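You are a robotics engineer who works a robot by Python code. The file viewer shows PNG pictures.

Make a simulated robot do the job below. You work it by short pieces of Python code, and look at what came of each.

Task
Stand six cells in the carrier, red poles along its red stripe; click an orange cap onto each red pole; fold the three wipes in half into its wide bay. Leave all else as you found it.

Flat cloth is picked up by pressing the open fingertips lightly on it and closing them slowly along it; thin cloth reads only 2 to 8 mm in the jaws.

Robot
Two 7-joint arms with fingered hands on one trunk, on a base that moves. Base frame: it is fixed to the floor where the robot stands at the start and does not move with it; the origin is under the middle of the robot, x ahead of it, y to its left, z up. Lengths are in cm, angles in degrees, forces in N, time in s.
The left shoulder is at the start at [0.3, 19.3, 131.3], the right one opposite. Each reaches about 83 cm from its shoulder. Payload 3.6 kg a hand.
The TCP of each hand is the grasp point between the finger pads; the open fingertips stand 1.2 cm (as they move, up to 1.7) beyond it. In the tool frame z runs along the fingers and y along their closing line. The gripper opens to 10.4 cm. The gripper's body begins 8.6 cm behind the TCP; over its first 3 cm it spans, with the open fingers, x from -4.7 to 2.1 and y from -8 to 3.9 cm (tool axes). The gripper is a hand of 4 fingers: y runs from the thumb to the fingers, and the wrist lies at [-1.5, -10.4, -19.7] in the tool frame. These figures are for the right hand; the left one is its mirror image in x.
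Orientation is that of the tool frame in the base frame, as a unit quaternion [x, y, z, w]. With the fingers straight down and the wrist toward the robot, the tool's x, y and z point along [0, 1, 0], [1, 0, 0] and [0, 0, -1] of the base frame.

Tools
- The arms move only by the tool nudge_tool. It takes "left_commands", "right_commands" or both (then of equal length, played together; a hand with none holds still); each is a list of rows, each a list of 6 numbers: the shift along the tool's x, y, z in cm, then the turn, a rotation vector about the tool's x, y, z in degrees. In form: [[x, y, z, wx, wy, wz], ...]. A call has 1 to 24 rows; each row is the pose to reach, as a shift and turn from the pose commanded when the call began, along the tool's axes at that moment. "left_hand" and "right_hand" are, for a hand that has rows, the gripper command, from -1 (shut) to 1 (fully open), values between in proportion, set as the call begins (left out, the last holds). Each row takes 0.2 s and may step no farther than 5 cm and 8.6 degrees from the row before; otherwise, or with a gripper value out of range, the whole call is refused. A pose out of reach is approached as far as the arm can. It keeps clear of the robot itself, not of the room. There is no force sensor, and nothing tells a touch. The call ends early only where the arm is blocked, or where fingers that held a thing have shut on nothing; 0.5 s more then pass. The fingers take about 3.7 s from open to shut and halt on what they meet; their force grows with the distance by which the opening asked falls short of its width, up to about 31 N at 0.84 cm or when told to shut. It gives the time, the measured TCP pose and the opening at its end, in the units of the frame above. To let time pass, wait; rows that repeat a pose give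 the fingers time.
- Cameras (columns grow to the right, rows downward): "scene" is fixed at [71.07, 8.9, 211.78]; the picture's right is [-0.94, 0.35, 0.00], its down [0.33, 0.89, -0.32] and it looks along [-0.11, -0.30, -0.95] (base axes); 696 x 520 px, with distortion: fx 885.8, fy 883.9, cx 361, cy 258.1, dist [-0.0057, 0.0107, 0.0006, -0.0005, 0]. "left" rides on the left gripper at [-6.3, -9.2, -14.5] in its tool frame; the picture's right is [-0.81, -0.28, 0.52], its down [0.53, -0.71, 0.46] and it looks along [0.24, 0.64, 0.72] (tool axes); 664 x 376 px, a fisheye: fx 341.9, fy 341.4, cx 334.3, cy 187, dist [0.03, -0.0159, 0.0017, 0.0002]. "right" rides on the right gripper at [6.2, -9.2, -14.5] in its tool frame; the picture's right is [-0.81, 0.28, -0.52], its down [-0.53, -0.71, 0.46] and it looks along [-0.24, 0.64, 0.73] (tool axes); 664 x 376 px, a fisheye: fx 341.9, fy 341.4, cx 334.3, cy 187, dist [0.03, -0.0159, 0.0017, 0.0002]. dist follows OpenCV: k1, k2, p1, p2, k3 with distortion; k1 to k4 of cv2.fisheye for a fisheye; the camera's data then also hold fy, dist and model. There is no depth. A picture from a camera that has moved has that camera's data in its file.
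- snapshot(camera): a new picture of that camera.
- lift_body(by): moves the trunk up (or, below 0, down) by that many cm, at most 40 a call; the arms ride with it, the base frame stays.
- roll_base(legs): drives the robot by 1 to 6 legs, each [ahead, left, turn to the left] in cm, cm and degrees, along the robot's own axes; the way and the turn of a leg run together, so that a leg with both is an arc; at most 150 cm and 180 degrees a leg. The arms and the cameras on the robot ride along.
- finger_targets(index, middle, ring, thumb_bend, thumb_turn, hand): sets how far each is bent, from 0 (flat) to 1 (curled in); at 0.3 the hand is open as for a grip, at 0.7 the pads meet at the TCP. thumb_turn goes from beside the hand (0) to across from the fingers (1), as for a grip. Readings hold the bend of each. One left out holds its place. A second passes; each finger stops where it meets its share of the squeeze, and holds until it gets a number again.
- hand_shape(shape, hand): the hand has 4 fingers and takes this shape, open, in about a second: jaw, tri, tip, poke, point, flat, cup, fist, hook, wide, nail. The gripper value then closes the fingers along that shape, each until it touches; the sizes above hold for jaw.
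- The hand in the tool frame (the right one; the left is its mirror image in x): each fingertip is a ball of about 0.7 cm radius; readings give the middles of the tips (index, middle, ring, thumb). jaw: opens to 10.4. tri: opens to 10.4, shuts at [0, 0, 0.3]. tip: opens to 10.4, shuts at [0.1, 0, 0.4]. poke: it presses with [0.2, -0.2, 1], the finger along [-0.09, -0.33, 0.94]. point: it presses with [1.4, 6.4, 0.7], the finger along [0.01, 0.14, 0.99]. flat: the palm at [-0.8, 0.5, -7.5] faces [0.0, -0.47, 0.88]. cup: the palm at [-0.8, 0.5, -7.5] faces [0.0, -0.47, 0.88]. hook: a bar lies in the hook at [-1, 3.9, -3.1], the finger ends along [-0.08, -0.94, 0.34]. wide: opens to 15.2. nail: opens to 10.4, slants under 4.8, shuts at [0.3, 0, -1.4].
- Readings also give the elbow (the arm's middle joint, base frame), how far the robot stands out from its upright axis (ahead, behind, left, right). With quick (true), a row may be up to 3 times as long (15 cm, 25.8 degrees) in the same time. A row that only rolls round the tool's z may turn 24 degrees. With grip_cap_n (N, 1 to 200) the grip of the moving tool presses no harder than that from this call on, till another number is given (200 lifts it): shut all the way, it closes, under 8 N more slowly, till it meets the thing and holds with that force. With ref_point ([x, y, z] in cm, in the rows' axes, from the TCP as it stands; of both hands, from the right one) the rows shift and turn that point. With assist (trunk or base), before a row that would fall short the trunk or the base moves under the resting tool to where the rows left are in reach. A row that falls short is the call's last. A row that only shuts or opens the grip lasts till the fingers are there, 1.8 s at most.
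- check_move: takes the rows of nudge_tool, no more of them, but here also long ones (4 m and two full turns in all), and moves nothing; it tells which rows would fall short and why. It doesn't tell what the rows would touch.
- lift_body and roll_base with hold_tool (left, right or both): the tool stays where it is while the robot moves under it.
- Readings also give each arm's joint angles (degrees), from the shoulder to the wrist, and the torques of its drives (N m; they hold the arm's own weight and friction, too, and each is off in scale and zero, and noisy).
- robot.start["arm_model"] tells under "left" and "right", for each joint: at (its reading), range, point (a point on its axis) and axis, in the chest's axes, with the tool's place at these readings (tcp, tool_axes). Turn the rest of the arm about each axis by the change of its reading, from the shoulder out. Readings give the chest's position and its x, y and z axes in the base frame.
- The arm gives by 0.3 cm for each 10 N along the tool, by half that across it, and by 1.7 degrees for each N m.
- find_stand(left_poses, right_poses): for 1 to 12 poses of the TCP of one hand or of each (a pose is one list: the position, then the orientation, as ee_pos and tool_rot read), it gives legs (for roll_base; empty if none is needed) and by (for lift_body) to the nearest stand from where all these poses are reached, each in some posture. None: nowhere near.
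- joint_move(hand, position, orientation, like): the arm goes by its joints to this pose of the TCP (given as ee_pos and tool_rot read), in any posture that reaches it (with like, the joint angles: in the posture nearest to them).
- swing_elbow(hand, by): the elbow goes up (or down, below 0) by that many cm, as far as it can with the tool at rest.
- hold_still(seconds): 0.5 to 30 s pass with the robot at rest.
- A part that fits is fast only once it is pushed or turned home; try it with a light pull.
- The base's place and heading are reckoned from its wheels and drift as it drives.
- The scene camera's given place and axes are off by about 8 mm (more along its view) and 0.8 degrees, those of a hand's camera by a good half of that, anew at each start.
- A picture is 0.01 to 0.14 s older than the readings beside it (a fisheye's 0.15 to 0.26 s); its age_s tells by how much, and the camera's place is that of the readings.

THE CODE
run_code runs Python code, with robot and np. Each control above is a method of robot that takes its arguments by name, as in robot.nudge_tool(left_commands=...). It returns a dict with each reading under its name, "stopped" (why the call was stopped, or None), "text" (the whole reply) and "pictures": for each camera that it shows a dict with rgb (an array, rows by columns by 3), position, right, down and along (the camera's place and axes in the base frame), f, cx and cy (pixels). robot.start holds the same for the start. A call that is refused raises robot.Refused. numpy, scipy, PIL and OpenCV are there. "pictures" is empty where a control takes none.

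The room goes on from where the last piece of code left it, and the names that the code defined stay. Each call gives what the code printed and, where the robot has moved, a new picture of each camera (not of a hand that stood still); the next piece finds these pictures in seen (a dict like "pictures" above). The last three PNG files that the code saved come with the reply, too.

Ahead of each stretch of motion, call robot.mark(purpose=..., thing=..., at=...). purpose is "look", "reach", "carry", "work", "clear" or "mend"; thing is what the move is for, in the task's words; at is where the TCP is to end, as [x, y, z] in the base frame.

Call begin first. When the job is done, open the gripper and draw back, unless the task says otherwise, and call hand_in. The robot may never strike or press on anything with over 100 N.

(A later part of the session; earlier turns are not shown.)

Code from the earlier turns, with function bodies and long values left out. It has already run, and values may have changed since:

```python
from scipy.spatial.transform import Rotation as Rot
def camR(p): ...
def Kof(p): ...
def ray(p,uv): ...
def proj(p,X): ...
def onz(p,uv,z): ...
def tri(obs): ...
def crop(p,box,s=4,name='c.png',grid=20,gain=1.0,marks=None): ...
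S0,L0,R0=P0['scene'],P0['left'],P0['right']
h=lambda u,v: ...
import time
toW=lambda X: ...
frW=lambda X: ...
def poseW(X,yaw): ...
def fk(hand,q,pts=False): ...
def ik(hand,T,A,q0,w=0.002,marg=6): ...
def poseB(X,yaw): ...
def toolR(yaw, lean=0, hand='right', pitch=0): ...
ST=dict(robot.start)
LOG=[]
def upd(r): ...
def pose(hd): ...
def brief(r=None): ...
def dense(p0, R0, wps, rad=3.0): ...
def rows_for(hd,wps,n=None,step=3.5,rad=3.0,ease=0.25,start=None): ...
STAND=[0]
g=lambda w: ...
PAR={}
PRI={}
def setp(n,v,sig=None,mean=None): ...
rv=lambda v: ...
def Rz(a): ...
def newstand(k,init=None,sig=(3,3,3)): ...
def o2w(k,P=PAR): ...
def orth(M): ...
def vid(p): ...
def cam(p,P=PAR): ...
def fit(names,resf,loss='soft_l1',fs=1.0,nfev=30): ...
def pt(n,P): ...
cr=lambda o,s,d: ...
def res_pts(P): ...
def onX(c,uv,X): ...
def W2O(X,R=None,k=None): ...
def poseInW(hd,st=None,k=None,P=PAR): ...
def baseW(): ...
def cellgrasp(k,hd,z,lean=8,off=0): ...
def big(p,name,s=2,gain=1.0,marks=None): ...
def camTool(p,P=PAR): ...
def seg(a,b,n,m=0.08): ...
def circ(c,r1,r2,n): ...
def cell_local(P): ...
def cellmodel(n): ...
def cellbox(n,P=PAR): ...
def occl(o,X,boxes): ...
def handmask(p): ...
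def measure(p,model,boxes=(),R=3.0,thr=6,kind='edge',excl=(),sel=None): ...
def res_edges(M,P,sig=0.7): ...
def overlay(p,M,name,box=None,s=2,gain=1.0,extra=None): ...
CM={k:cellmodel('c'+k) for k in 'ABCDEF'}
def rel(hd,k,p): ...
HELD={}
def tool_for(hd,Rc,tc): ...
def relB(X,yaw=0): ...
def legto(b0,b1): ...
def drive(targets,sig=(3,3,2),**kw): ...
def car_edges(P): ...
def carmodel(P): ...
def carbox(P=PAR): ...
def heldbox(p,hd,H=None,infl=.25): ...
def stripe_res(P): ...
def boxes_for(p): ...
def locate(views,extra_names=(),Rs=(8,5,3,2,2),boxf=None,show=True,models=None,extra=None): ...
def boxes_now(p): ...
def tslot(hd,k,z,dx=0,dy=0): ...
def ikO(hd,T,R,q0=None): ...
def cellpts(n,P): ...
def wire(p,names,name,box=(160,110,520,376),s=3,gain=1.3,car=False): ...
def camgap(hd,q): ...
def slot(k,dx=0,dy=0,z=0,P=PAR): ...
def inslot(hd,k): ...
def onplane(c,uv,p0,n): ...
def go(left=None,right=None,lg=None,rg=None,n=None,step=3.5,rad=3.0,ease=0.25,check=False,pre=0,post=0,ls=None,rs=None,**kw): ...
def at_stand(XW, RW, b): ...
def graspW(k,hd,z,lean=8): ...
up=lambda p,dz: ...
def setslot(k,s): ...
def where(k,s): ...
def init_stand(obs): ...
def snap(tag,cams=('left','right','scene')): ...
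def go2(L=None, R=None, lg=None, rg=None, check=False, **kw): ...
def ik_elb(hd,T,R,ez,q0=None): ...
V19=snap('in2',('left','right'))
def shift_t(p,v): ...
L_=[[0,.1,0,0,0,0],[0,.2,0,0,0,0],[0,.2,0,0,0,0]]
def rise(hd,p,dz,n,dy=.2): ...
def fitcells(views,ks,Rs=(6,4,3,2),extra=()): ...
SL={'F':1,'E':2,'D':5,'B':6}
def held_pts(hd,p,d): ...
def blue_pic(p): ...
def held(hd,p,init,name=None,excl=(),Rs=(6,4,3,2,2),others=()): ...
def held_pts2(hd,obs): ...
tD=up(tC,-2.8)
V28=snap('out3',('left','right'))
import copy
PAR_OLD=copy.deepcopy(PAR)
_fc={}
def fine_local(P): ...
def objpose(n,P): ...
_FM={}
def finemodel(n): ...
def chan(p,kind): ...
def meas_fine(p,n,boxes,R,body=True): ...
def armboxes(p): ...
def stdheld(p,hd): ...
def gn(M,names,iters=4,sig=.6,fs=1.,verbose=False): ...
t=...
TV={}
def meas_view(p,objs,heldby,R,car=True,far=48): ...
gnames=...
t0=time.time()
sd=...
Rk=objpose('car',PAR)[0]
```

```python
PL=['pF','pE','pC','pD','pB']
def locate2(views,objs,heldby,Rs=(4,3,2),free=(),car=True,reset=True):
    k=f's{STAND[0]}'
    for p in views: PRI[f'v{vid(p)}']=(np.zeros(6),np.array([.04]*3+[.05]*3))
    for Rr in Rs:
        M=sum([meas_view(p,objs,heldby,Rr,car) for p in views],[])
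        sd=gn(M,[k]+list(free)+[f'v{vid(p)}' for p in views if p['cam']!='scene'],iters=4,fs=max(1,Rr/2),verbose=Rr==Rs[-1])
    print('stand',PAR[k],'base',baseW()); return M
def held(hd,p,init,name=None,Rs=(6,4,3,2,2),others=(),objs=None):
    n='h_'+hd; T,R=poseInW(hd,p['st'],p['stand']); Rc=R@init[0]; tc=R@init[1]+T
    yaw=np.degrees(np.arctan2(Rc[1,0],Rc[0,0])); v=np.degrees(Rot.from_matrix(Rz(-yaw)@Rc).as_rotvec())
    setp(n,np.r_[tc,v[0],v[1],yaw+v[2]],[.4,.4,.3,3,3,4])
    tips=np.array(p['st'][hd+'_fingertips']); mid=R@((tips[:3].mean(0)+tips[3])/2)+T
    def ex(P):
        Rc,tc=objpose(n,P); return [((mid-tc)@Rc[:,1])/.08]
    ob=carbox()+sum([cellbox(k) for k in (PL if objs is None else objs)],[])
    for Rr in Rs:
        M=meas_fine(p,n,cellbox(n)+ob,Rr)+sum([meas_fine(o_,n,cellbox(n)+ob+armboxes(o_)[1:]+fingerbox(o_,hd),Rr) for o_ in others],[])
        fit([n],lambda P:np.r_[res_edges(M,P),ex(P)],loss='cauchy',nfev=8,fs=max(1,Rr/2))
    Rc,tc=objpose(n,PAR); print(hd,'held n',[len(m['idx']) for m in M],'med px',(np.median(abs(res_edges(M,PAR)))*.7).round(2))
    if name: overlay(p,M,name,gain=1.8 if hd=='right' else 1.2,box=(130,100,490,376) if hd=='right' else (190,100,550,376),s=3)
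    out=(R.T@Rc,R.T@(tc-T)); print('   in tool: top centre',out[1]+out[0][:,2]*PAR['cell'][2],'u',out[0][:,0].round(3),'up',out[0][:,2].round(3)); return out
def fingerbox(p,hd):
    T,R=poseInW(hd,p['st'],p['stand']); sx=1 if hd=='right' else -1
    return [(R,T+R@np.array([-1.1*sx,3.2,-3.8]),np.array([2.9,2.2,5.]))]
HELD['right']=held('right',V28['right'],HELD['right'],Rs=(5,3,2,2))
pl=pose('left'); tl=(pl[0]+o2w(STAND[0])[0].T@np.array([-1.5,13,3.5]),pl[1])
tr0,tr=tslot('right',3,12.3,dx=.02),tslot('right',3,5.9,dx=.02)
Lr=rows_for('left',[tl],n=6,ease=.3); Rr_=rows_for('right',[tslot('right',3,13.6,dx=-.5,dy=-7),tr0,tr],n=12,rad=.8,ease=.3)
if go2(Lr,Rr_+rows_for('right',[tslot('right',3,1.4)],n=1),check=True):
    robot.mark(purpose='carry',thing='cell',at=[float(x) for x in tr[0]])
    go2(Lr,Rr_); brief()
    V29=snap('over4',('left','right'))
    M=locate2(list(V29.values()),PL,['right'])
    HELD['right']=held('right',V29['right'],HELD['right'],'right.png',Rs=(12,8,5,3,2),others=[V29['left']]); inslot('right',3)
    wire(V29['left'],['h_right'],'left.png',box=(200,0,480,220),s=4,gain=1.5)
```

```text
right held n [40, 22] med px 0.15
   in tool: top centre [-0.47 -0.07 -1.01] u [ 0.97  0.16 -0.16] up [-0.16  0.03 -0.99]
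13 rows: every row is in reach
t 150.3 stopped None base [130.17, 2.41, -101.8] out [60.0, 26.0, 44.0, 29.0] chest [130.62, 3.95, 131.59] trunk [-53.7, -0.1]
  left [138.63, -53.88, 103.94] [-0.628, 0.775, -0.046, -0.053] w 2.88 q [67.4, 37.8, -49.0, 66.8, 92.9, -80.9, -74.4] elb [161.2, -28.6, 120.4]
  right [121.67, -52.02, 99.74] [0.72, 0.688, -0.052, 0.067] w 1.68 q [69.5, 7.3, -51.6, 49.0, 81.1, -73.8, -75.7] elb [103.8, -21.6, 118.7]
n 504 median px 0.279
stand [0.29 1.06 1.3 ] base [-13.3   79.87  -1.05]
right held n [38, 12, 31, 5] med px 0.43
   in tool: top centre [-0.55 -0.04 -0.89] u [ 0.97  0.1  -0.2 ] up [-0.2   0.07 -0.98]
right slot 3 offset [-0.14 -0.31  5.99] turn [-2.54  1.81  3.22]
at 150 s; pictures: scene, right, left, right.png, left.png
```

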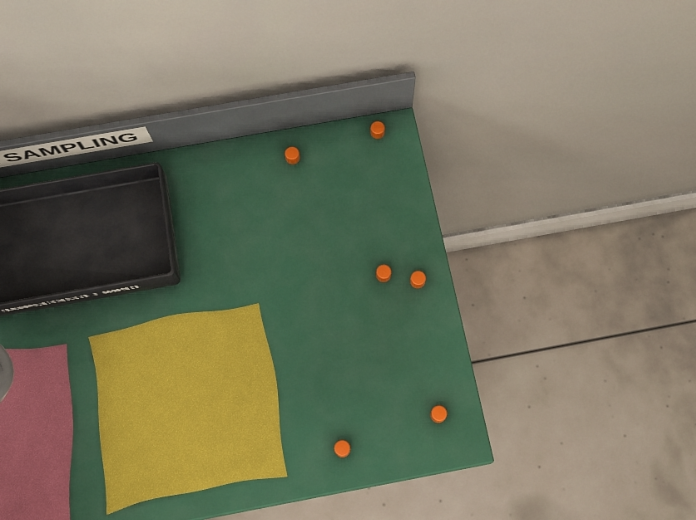

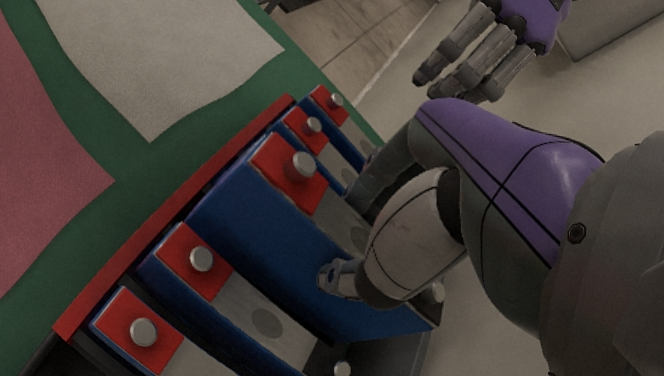

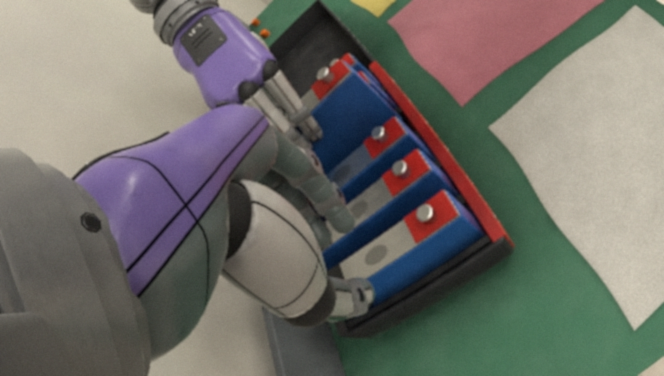

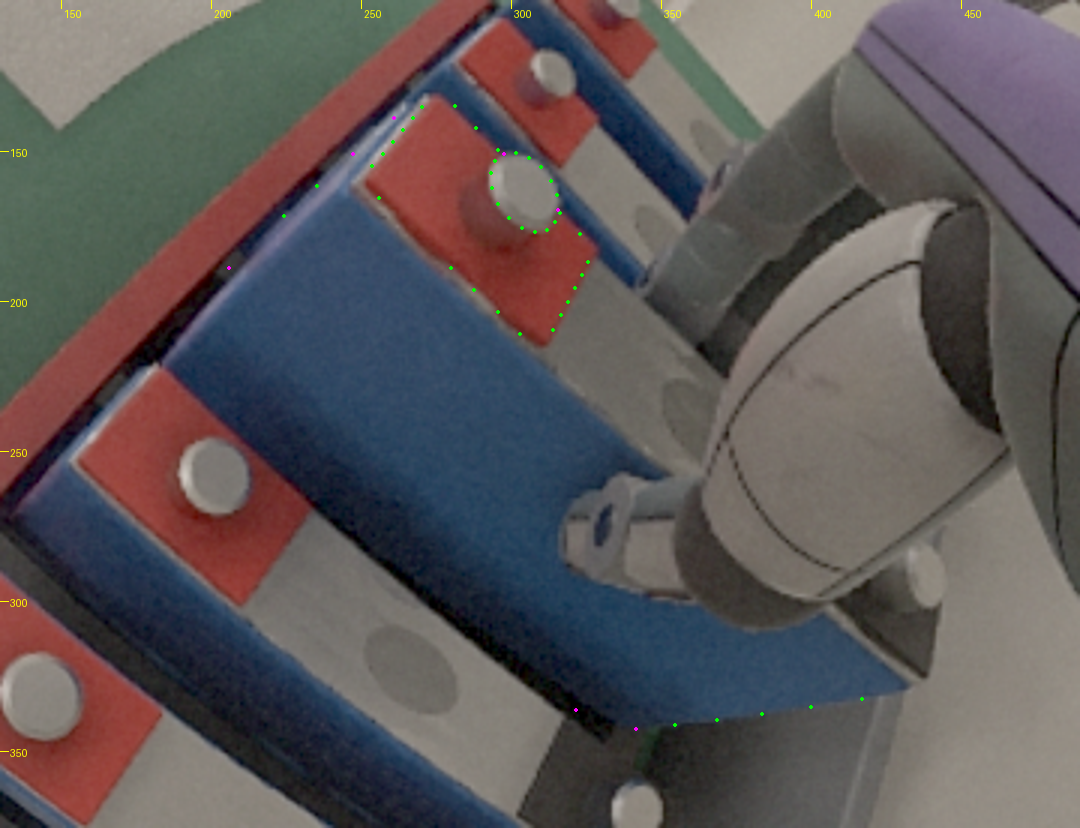

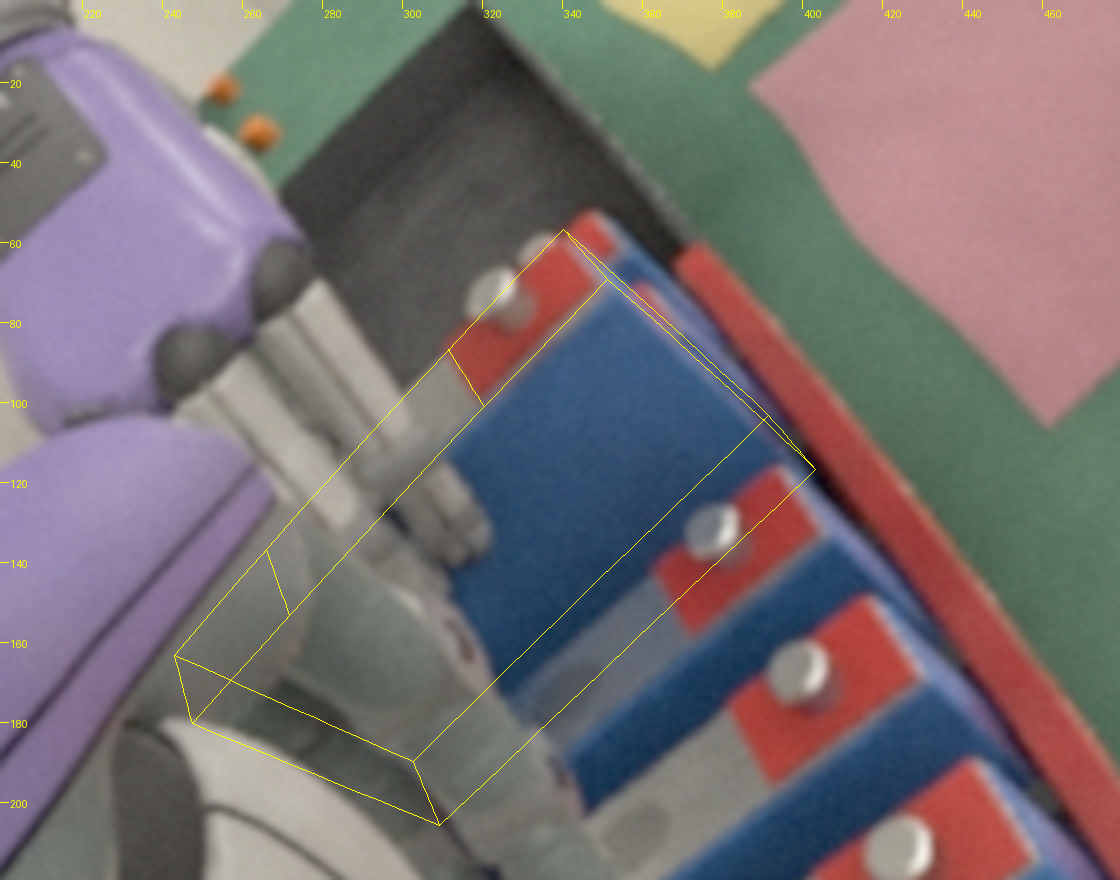

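```python
def held(hd,p,init,name=None,Rs=(6,4,3,2,2),others=(),objs=None):
    n='h_'+hd; T,R=poseInW(hd,p['st'],p['stand']); Rc=R@init[0]; tc=R@init[1]+T
    yaw=np.degrees(np.arctan2(Rc[1,0],Rc[0,0])); v=np.degrees(Rot.from_matrix(Rz(-yaw)@Rc).as_rotvec())
    setp(n,np.r_[tc,v[0],v[1],yaw+v[2]],[.4,.4,.3,3,3,4])
    tips=np.array(p['st'][hd+'_fingertips']); mid=R@((tips[:3].mean(0)+tips[3])/2)+T
    def ex(P):
        Rc,tc=objpose(n,P); return [((mid-tc)@Rc[:,1])/.08]
    ob=carbox()+sum([cellbox(k) for k in (PL if objs is None else objs)],[]); X,_,N,K=fine_local(PAR)
    for Rr in Rs:
        M=meas_fine(p,n,cellbox(n)+ob,Rr,body=False)+sum([meas_fine(o_,n,cellbox(n)+ob+armboxes(o_)[1:]+fingerbox(o_,hd),Rr,body=False) for o_ in others],[])
        Rc,tc=objpose(n,PAR); d=Rc.T@(cam(p)['position']-tc)-X; near=N[:,1]*d[:,1]>0
        m=measure(blue_pic(p),finemodel(n),cellbox(n)+ob,R=Rr,sel=near&((K==4)|((K==5)&(X[:,0]<0))),thr=10)
        if m: m['p']=p; M.append(m)
        fit([n],lambda P:np.r_[res_edges(M,P),ex(P)],loss='cauchy',nfev=8,fs=max(1,Rr/2))
    Rc,tc=objpose(n,PAR); print(hd,'held n',[len(m['idx']) for m in M],'med px',(np.median(abs(res_edges(M,PAR)))*.7).round(2))
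    if name: overlay(p,M,name,gain=1.8 if hd=='right' else 1.2,box=(130,100,490,376) if hd=='right' else (190,100,550,376),s=3)
    out=(R.T@Rc,R.T@(tc-T)); print('   in tool: top centre',out[1]+out[0][:,2]*PAR['cell'][2],'u',out[0][:,0].round(3),'up',out[0][:,2].round(3)); return out
H_=held_pts2('right',[(V29['right'],{'r':(303.5,163),'r+T':(245,162),'b+T':(439,328),'b+B':(341,344),'r+B':(182,219)})]); HELD['right']=H_; inslot('right',3)
HELD['right']=held('right',V29['right'],H_,'right.png',Rs=(3,2,2)); inslot('right',3)
HELD['right']=held('right',V29['right'],H_,Rs=(3,2,2),others=[V29['left']]); inslot('right',3)
wire(V29['right'],['h_right'],'c.png',box=(130,100,490,376),s=3,gain=2,car=True)
```

```text
[ 0.5  0.1 -0.4 -1.3 -0.1  0.8 -0.5 -1.8  0.5  4.6]
right slot 3 offset [ 0.2  -0.08  6.26] turn [-0.87 -0.48  3.61]
right held n [38, 15] med px 0.35
   in tool: top centre [-0.59 -0.05 -1.07] u [ 0.98  0.1  -0.16] up [-0.17  0.04 -0.98]
right slot 3 offset [ 0.16 -0.09  6.16] turn [-1.13 -0.01  3.03]
right held n [38, 24, 15] med px 0.35
   in tool: top centre [-0.6  -0.04 -1.04] u [ 0.98  0.11 -0.17] up [-0.17  0.04 -0.98]
right slot 3 offset [ 0.16 -0.08  6.14] turn [-1.1   0.04  2.96]
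at 150 s; pictures: right.png, c.png
```

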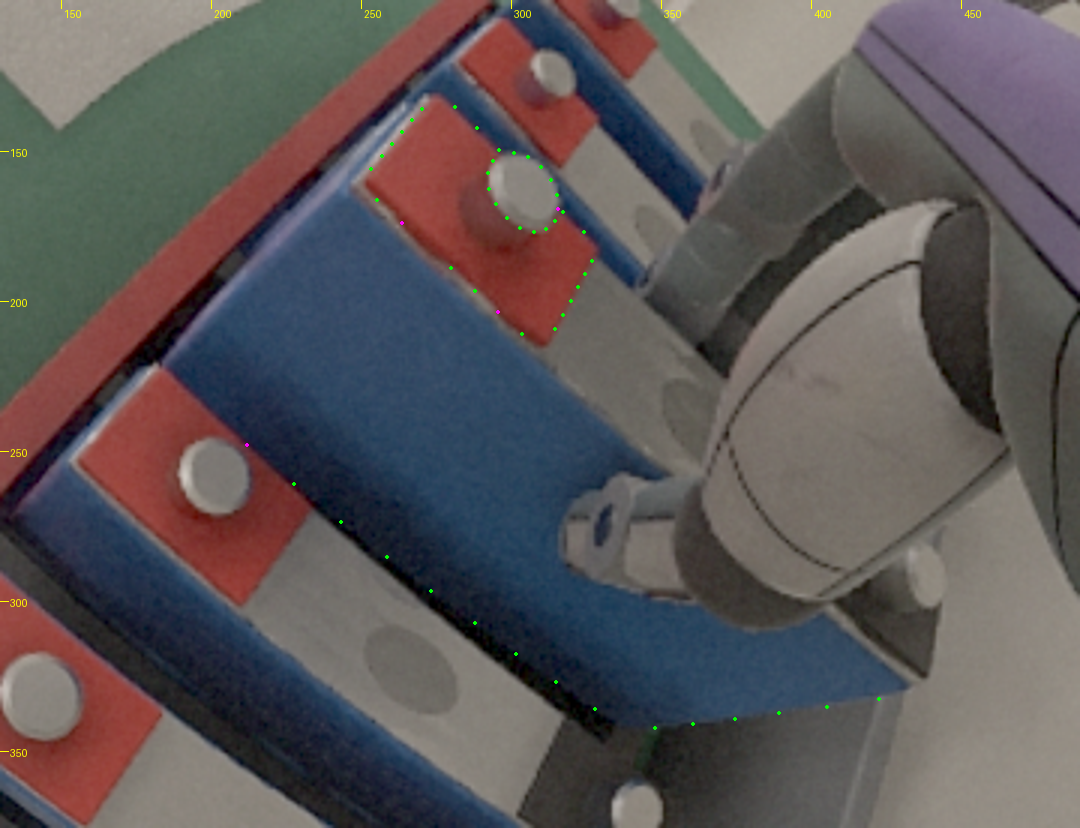

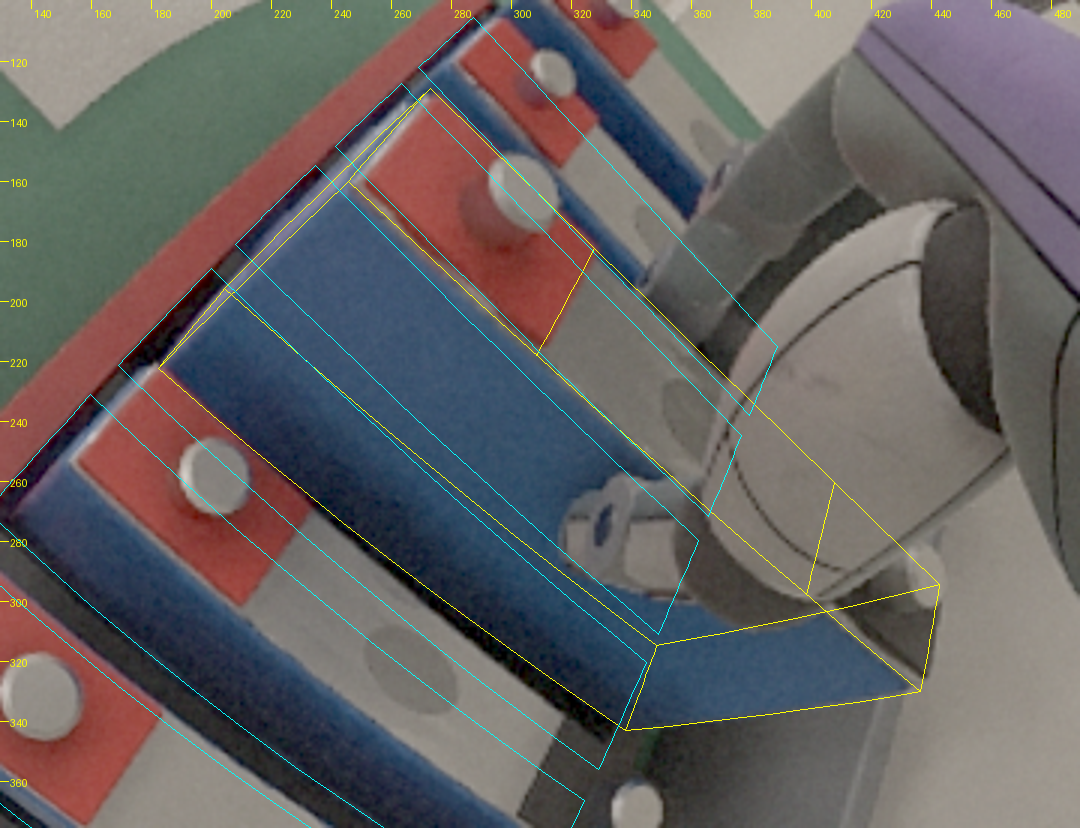

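```python
def offs(hd,k):
    T,R=poseInW(hd); Rh,th_=HELD[hd]; Rc,tc=R@Rh,R@th_+T; Rs,ts=slot(k); Rk=objpose('car',PAR)[0]
    return Rk.T@(tc-ts),np.degrees(Rot.from_matrix(Rk.T@Rc@Rs.T@Rk).as_rotvec())
t0_=tslot('right',3,5.6,dx=.0)
robot.mark(purpose='carry',thing='cell',at=[float(x) for x in tslot('right',3,1.5)[0]])
go(right=[t0_],n=2); V30=snap('over5',('left','right'))
M=locate2(list(V30.values()),PL,['right'],Rs=(2,2))
HELD['right']=held('right',V30['right'],HELD['right'],'right.png',Rs=(6,4,3,2,2),others=[V30['left']]); inslot('right',3)
o_,a_=offs('right',3)
if abs(o_[0])<.2 and abs(o_[1])+7.4*abs(np.radians(a_[2]))<.4:
    t1=tslot('right',3,4.0); go(right=[tslot('right',3,5.3),t1],n=3,rad=.1); print('short by',ST['right_ee_pos'][2]-t1[0][2],ST['right_joint torques'])
    V31=snap('in8',('left','right')); HELD['right']=held('right',V31['right'],HELD['right'],'c.png',Rs=(6,4,3,2,2),others=[V31['left']]); inslot('right',3)
```

```text
n 488 median px 0.295
n 487 median px 0.294
stand [0.34 1.04 1.37] base [-13.29  79.92  -0.98]
right held n [40, 24, 16] med px 0.19
   in tool: top centre [-0.56 -0.02 -0.95] u [ 0.98  0.11 -0.17] up [-0.17  0.04 -0.98]
right slot 3 offset [-0.02  0.07  5.57] turn [0.19 0.1  0.23]
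short by -0.05326235989397787 [22.24, -2.43, 8.66, 8.94, 1.32, 0.95, 0.09]
right held n [36, 35, 5] med px 0.3
   in tool: top centre [-0.57 -0.08 -1.04] u [ 0.98  0.1  -0.18] up [-0.18  0.05 -0.98]
right slot 3 offset [-0.15 -0.07  4.04] turn [-0.51  0.81 -0.09]
at 152 s; pictures: scene, right, right.png, c.png
```

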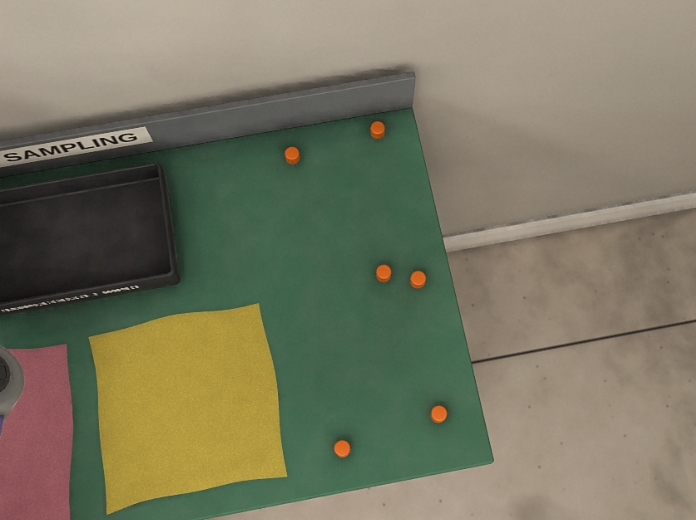

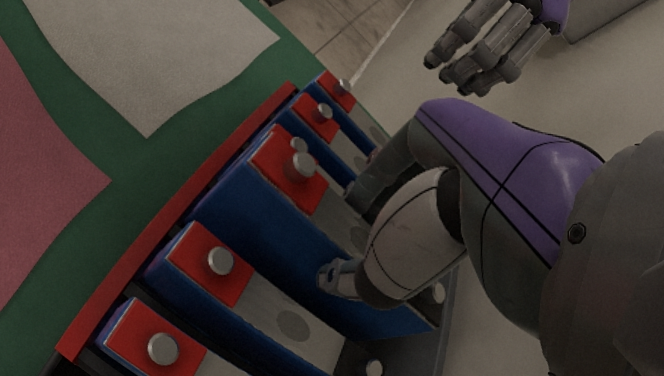

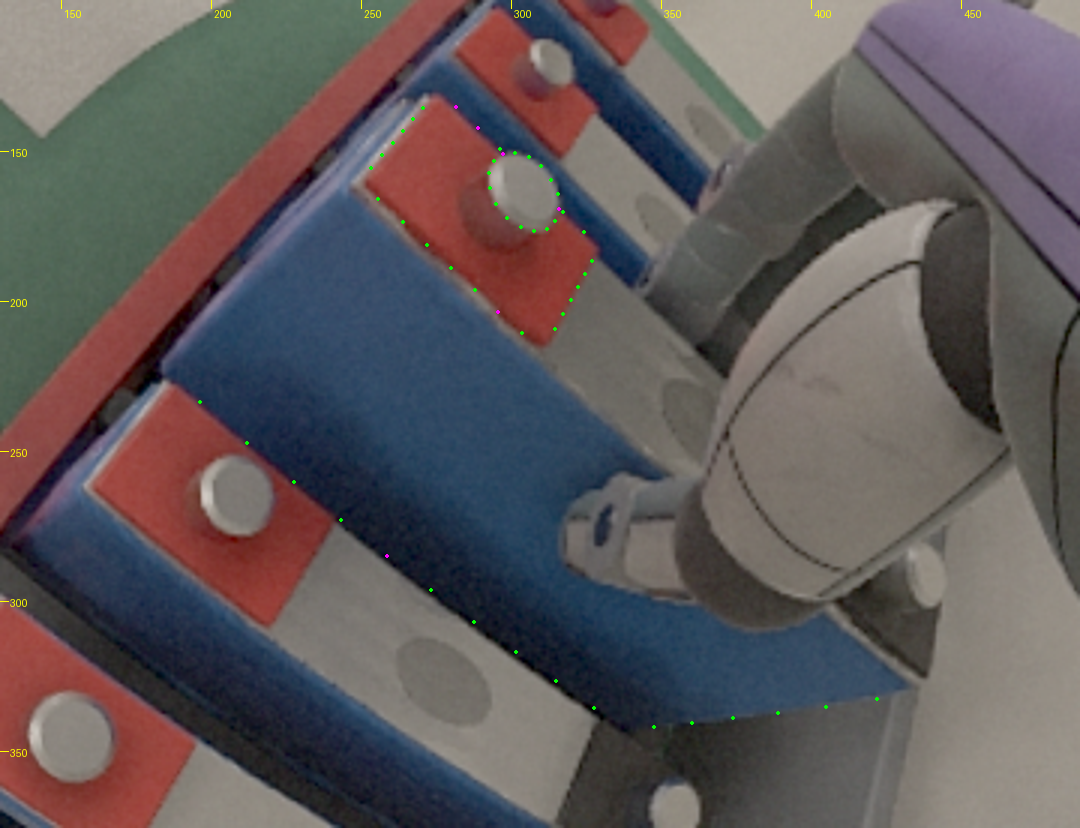

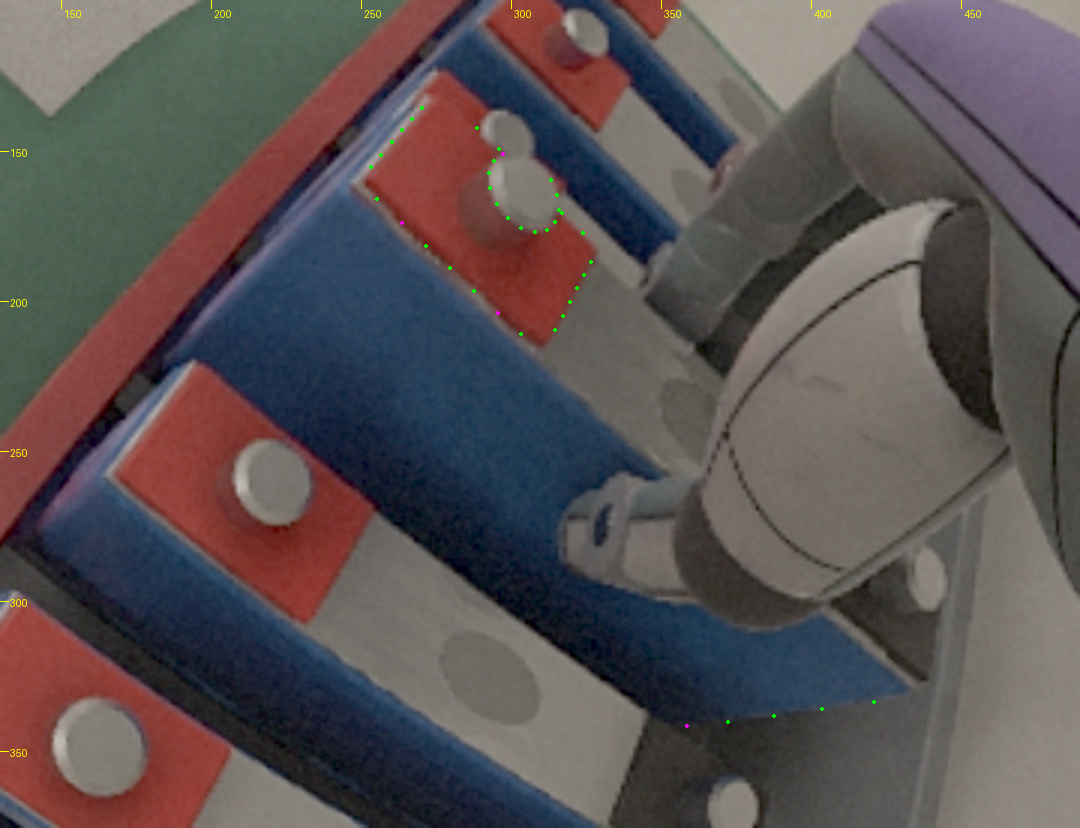

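```python
t2=up(t1,-2.5); go(right=[t2],ls=None,rs=t1,n=4,ease=.35); dz=ST['right_ee_pos'][2]-t2[0][2]; print('short by',dz,ST['right_joint torques'],ST['right_fingertips'])
V32=snap('in9',('left','right')); crop(V32['right'],(130,60,490,376),s=3,gain=2,name='c.png')
assert dz<.25
robot.mark(purpose='clear',thing='cell',at=[float(x) for x in up(t2,6)[0]])
go(right=[up(t2,6)],rs=t2,n=4,pre=3,ease=.35,rg=g(2.75)); INHAND={}
t=slot(3)[1]; setp('pA',[t[0],t[1],PAR['car'][2]+180],[.4,.5,2]); PL=['pF','pE','pA','pC','pD','pB']; SL['A']=3
V33=snap('out4',('left','right')); M=locate2(list(V33.values()),PL,[],free=PL,Rs=(5,3,2))
def report():
    Rk=objpose('car',PAR)[0]
    for n in PL: print(n,SL[n[1]],Rk.T@(objpose(n,PAR)[1]-slot(SL[n[1]])[1]),round((PAR[n][2]-PAR['car'][2])%360-180,2))
report(); overlay(V33['right'],M,'right.png',box=(40,30,440,376),s=3,gain=2)
```

```text
short by 0.3367376401060227 [17.08, -1.84, 5.3, 6.24, 0.57, 0.36, 0.12] [[0.34, 1.76, 0.41], [-1.24, 1.7, 0.48], [-2.93, 1.61, -0.05], [-0.24, -1.83, 0.35]]
Traceback (most recent call last):
  File "code76", line 4, in <module>
    assert dz<.25
           ^^^^^^
AssertionError
at 153 s; pictures: scene, right, c.png
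```

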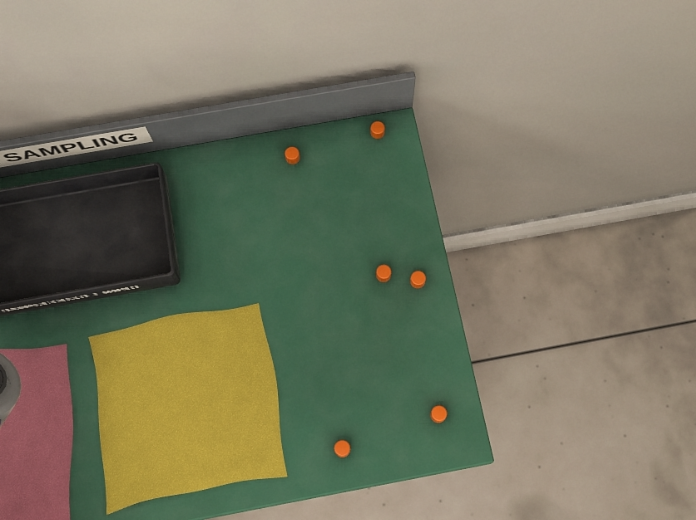

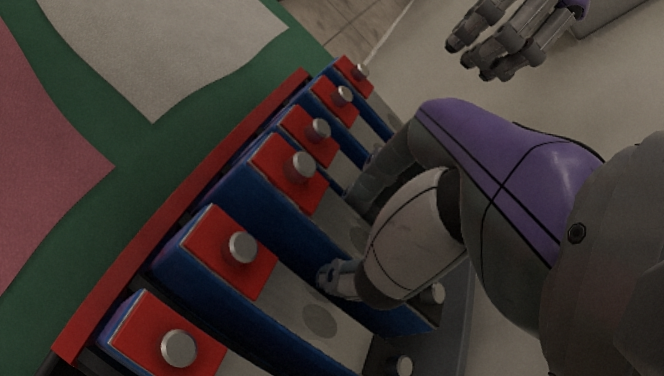

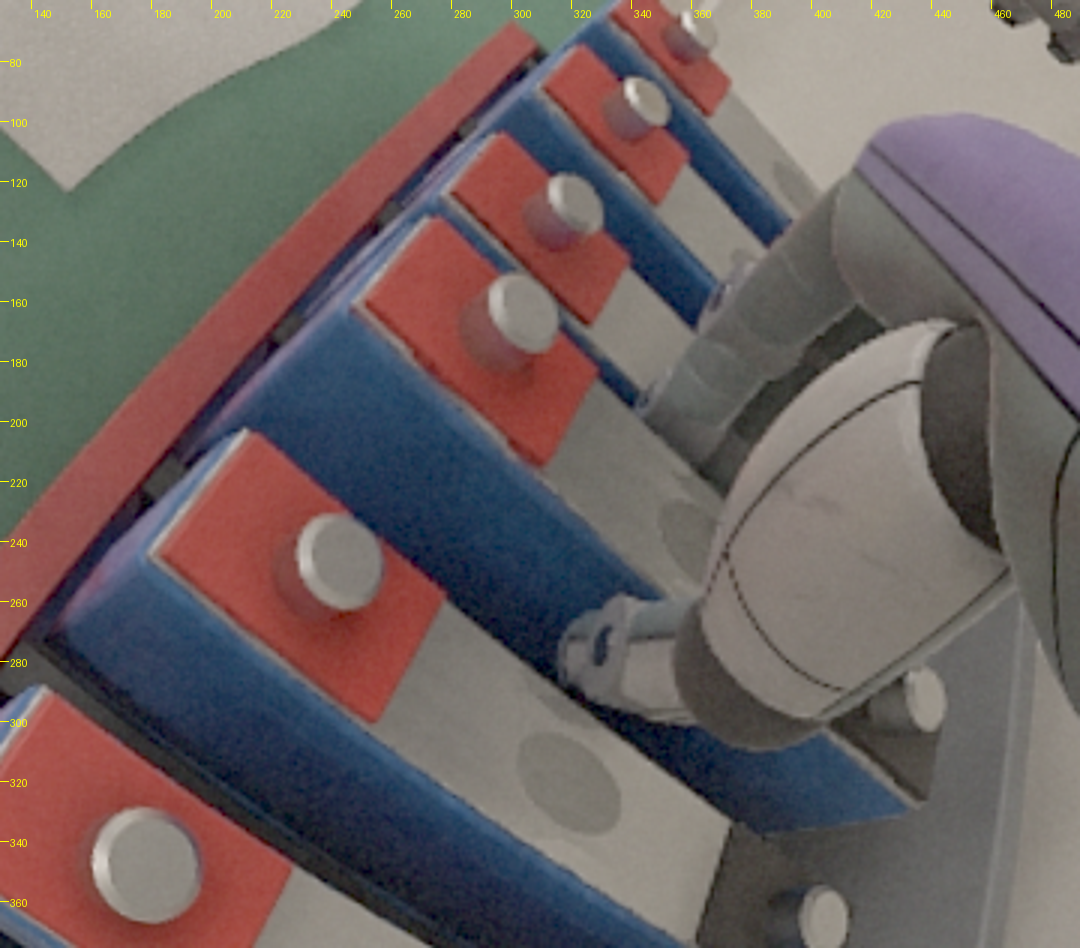

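```python
HELD['right']=held('right',V32['right'],HELD['right'],Rs=(4,3,2,2),others=[V32['left']]); inslot('right',3)
o_,a_=offs('right',3); assert abs(a_[1])<2.5 and o_[2]<2.2
robot.mark(purpose='clear',thing='cell',at=[float(x) for x in up(t2,6)[0]])
rw=rows_for('right',[up(t2,.55)],n=1,start=t2); rw2=rows_for('right',[up(t2,6)],n=4,ease=.35,start=up(t2,.55))
rw2=[[a+b for a,b in zip(r_,rw[0])] for r_ in rw2]
go2(R=rw*3+rw2,rg=g(2.75)); INHAND={}
t=slot(3)[1]; setp('pA',[t[0],t[1],PAR['car'][2]+180],[.4,.5,2]); PL=['pF','pE','pA','pC','pD','pB']; SL['A']=3
V33=snap('out4',('left','right')); M=locate2(list(V33.values()),PL,[],free=PL,Rs=(5,3,2))
def report():
    Rk=objpose('car',PAR)[0]
    for n in PL: print(n,SL[n[1]],Rk.T@(objpose(n,PAR)[1]-slot(SL[n[1]])[1]),round((PAR[n][2]-PAR['car'][2])%360-180,2))
report(); overlay(V33['right'],M,'right.png',box=(40,30,440,376),s=3,gain=2); overlay(V33['left'],M,'left.png',box=(280,30,540,340),s=3.5,gain=1.3)
```

```text
right held n [37, 40, 3] med px 0.41
   in tool: top centre [-0.58 -0.03 -1.  ] u [ 0.98  0.1  -0.17] up [-0.17  0.05 -0.98]
right slot 3 offset [0.02 0.03 1.89] turn [-0.04 -0.02 -0.07]
n 800 median px 0.227
stand [0.43 1.04 1.3 ] base [-13.3   80.01  -1.05]
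pF 1 [-0.01 -0.07  0.68] 0.14
pE 2 [0.04 0.05 0.68] -0.27
pA 3 [0.02 0.04 0.68] 0.3
pC 4 [ 0.   -0.01  0.68] -0.0
pD 5 [-0.    0.05  0.68] -0.16
pB 6 [0.05 0.14 0.68] -0.68
at 155 s; pictures: scene, right, right.png, left.png
```

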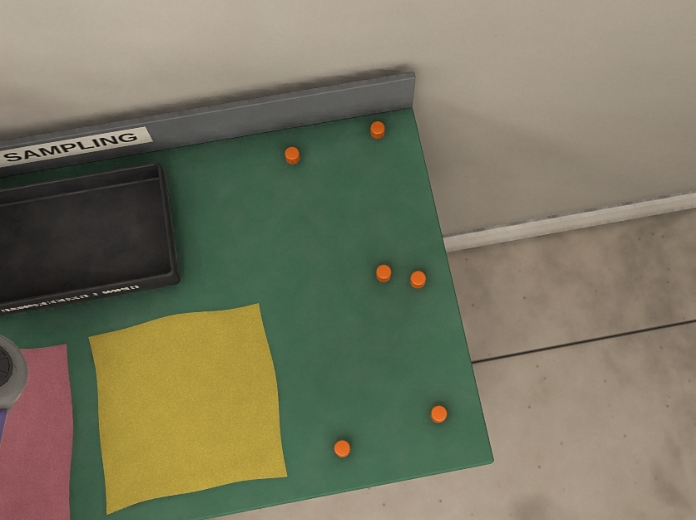

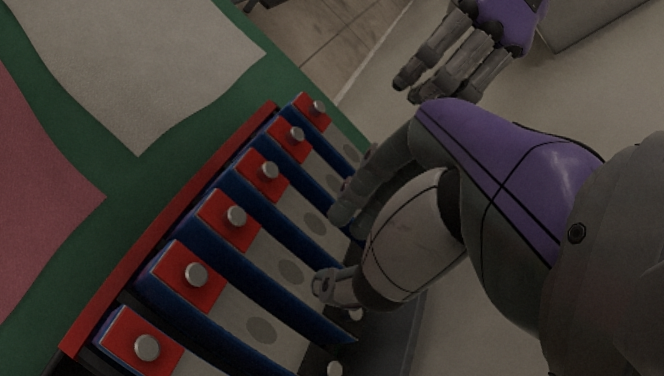

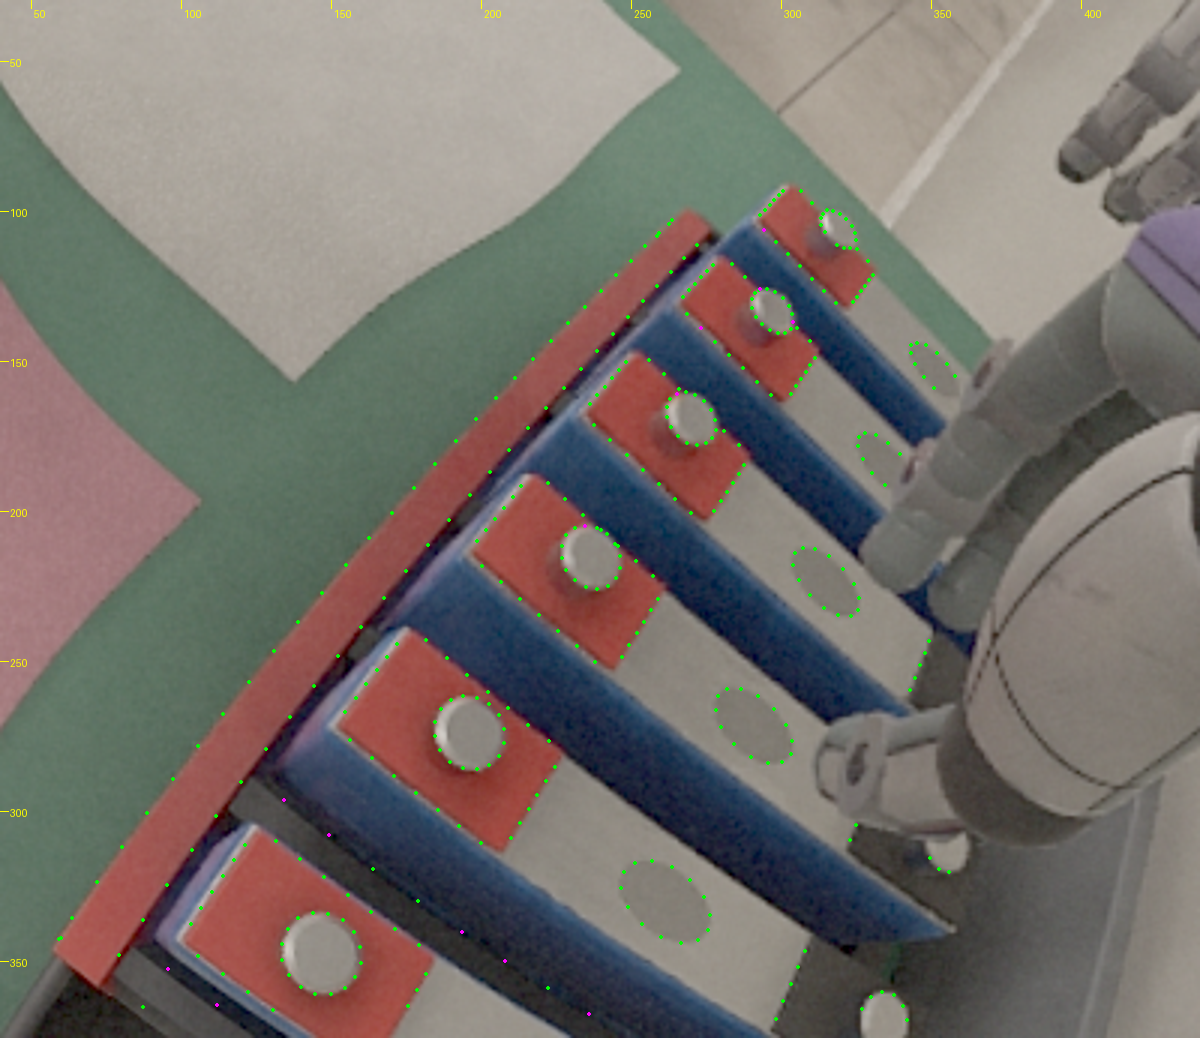

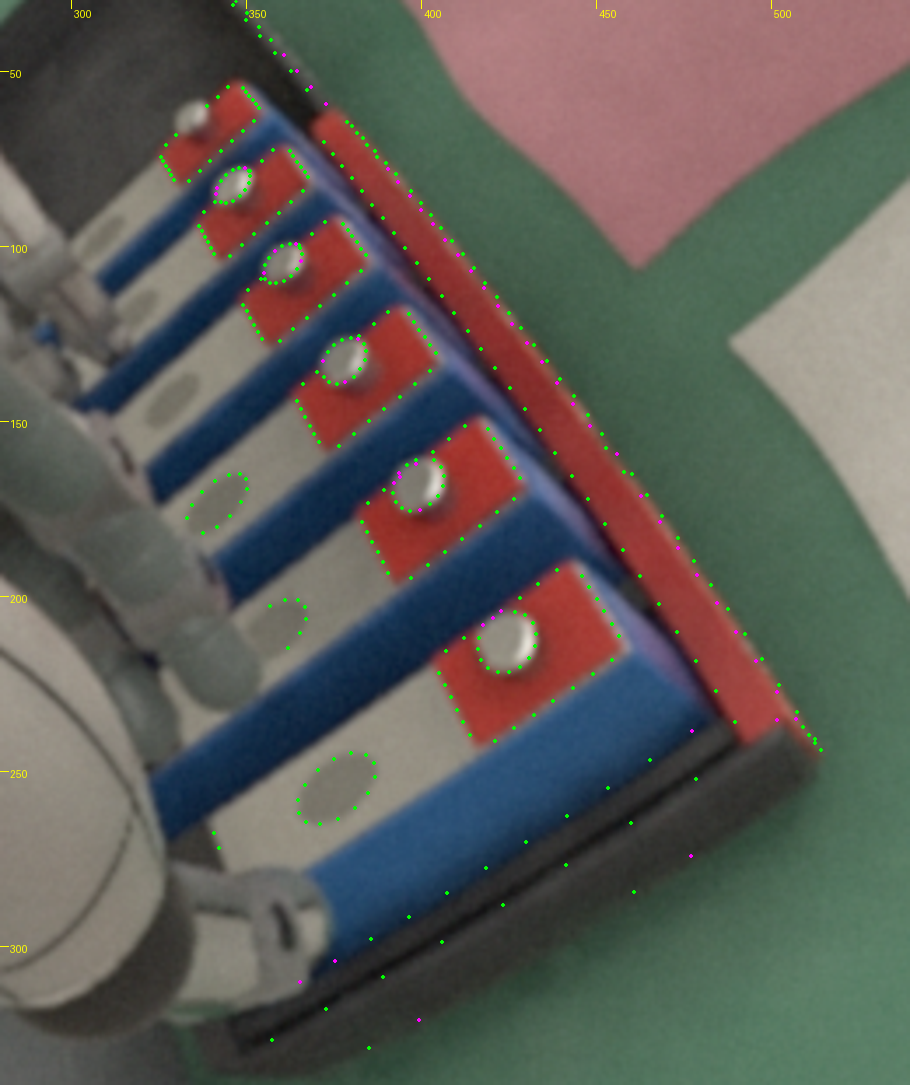

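```python
setp('capd',[1.05,1.75],[.3,.4])
NPH=24; PH=np.linspace(0,2*np.pi,NPH,endpoint=False)
def cappose(n,P):
    v=P[n]
    if len(v)==2: return np.eye(3),np.r_[v,P['zt'][0]]
    return rv([v[3],v[4],0]),v[:3]
def capmodel_for(n,p):
    R,t=cappose(n,PAR); o=R.T@(cam(p)['position']-t); az=np.arctan2(o[1],o[0]); b=np.arccos(min(PAR['capd'][0]/max(np.hypot(o[0],o[1]),1e-6),1))
    near=az+np.linspace(-b,b,13)[1:-1]; farr=az+np.pi+np.linspace(-(np.pi-b),np.pi-b,15)[1:-1]; zs=np.linspace(.15,.85,4)
    ang=np.r_[near,farr,[az+b]*4,[az-b]*4,near[1:-1]]; zf=np.r_[0*near,1+0*farr,zs,zs,1+0*near[1:-1]]
    U=np.c_[np.cos(ang),np.sin(ang),0*ang]; T=np.c_[-np.sin(ang),np.cos(ang),0*ang]; T[24:32]=[0,0,1]
    def f(P):
        R,t=cappose(n,P); r,hh=P['capd']; return (U*r+np.c_[0*zf,0*zf,zf*hh])@R.T+t,T@R.T
    f.sil=np.arange(len(ang))<32
    return f
def meas_cap(p,n,boxes,R,inner=False):
    f=capmodel_for(n,p); m=measure(p,f,boxes,R=R,thr=5,sel=None if inner else f.sil)
    if m: m['dep']=[n,'capd','zt']
    return [m] if m else []
KS=[f'k{i}' for i in range(1,7)]
cv_=[0,1,2,6,7,9,12,15,32,33,35,50,51,53,54,55,57]; TV[53]=(['tA'],['left']); TV[57]=([],['right','left'])
for Rr in(3,2,2):
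    CMs=[]
    for i in cv_:
        p=LOG[i]; objs,hb=TV[i]; B=sum([cellbox(n) for n in objs],[])+sum([stdheld(p,hd) for hd in hb],[])+(armboxes(p) if p['cam']!='scene' else [])
        for n in KS: CMs+=meas_cap(p,n,B,Rr)
    sd=gn(CMs,KS+['capd'],iters=3,verbose=True)
print(PAR['capd'],sd['capd']); print({n:PAR[n] for n in KS})
zt=PAR['zt'][0]; cS=cam(S0)
print('board foot',[onz(cS,uv,zt) for uv in[h(825,214),(280,130),(0,177.5)]],[onz(cam(LOG[50]),uv,zt) for uv in[(447,88),(400,121),(345,172)]])
print('board top',tri([(cam(LOG[50]),(409,35)),(cam(LOG[35]),(398,11)),(cam(LOG[55]),(426,76))]))
print('wall',onz(cS,h(900,502),0),onz(cam(LOG[33]),h(478,535),0))
overlay(LOG[55],CMs,'c.png',box=(40,10,400,360),s=3,gain=1.7); crop(LOG[33],(160,100,260,175),s=10,gain=1.6,name='c2.png')
```

```text
n 1453 median px 0.286
n 1420 median px 0.266
n 1418 median px 0.265
[1.09 1.58] [0.   0.01]
{'k1': array([6.4 , 6.11]), 'k2': array([ 4.39, 20.23]), 'k3': array([26.17,  4.66]), 'k4': array([28.09,  9.39]), 'k5': array([49.46, 19.24]), 'k6': array([51.09,  5.53])}
board foot [array([54.27, -0.83, 85.76]), array([54.42, 20.29, 85.76]), array([55.04, 63.77, 85.76])] [array([54.01, -0.53, 85.76]), array([54.94,  6.32, 85.76]), array([54.46, 15.64, 85.76])]
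board top (array([54.98, -0.83, 94.46]), [0.21, 0.32, 0.26])
wall [ 56.03 -15.64   0.  ] [59.7  31.49  0.  ]
at 155 s; pictures: c.png, c2.png
```

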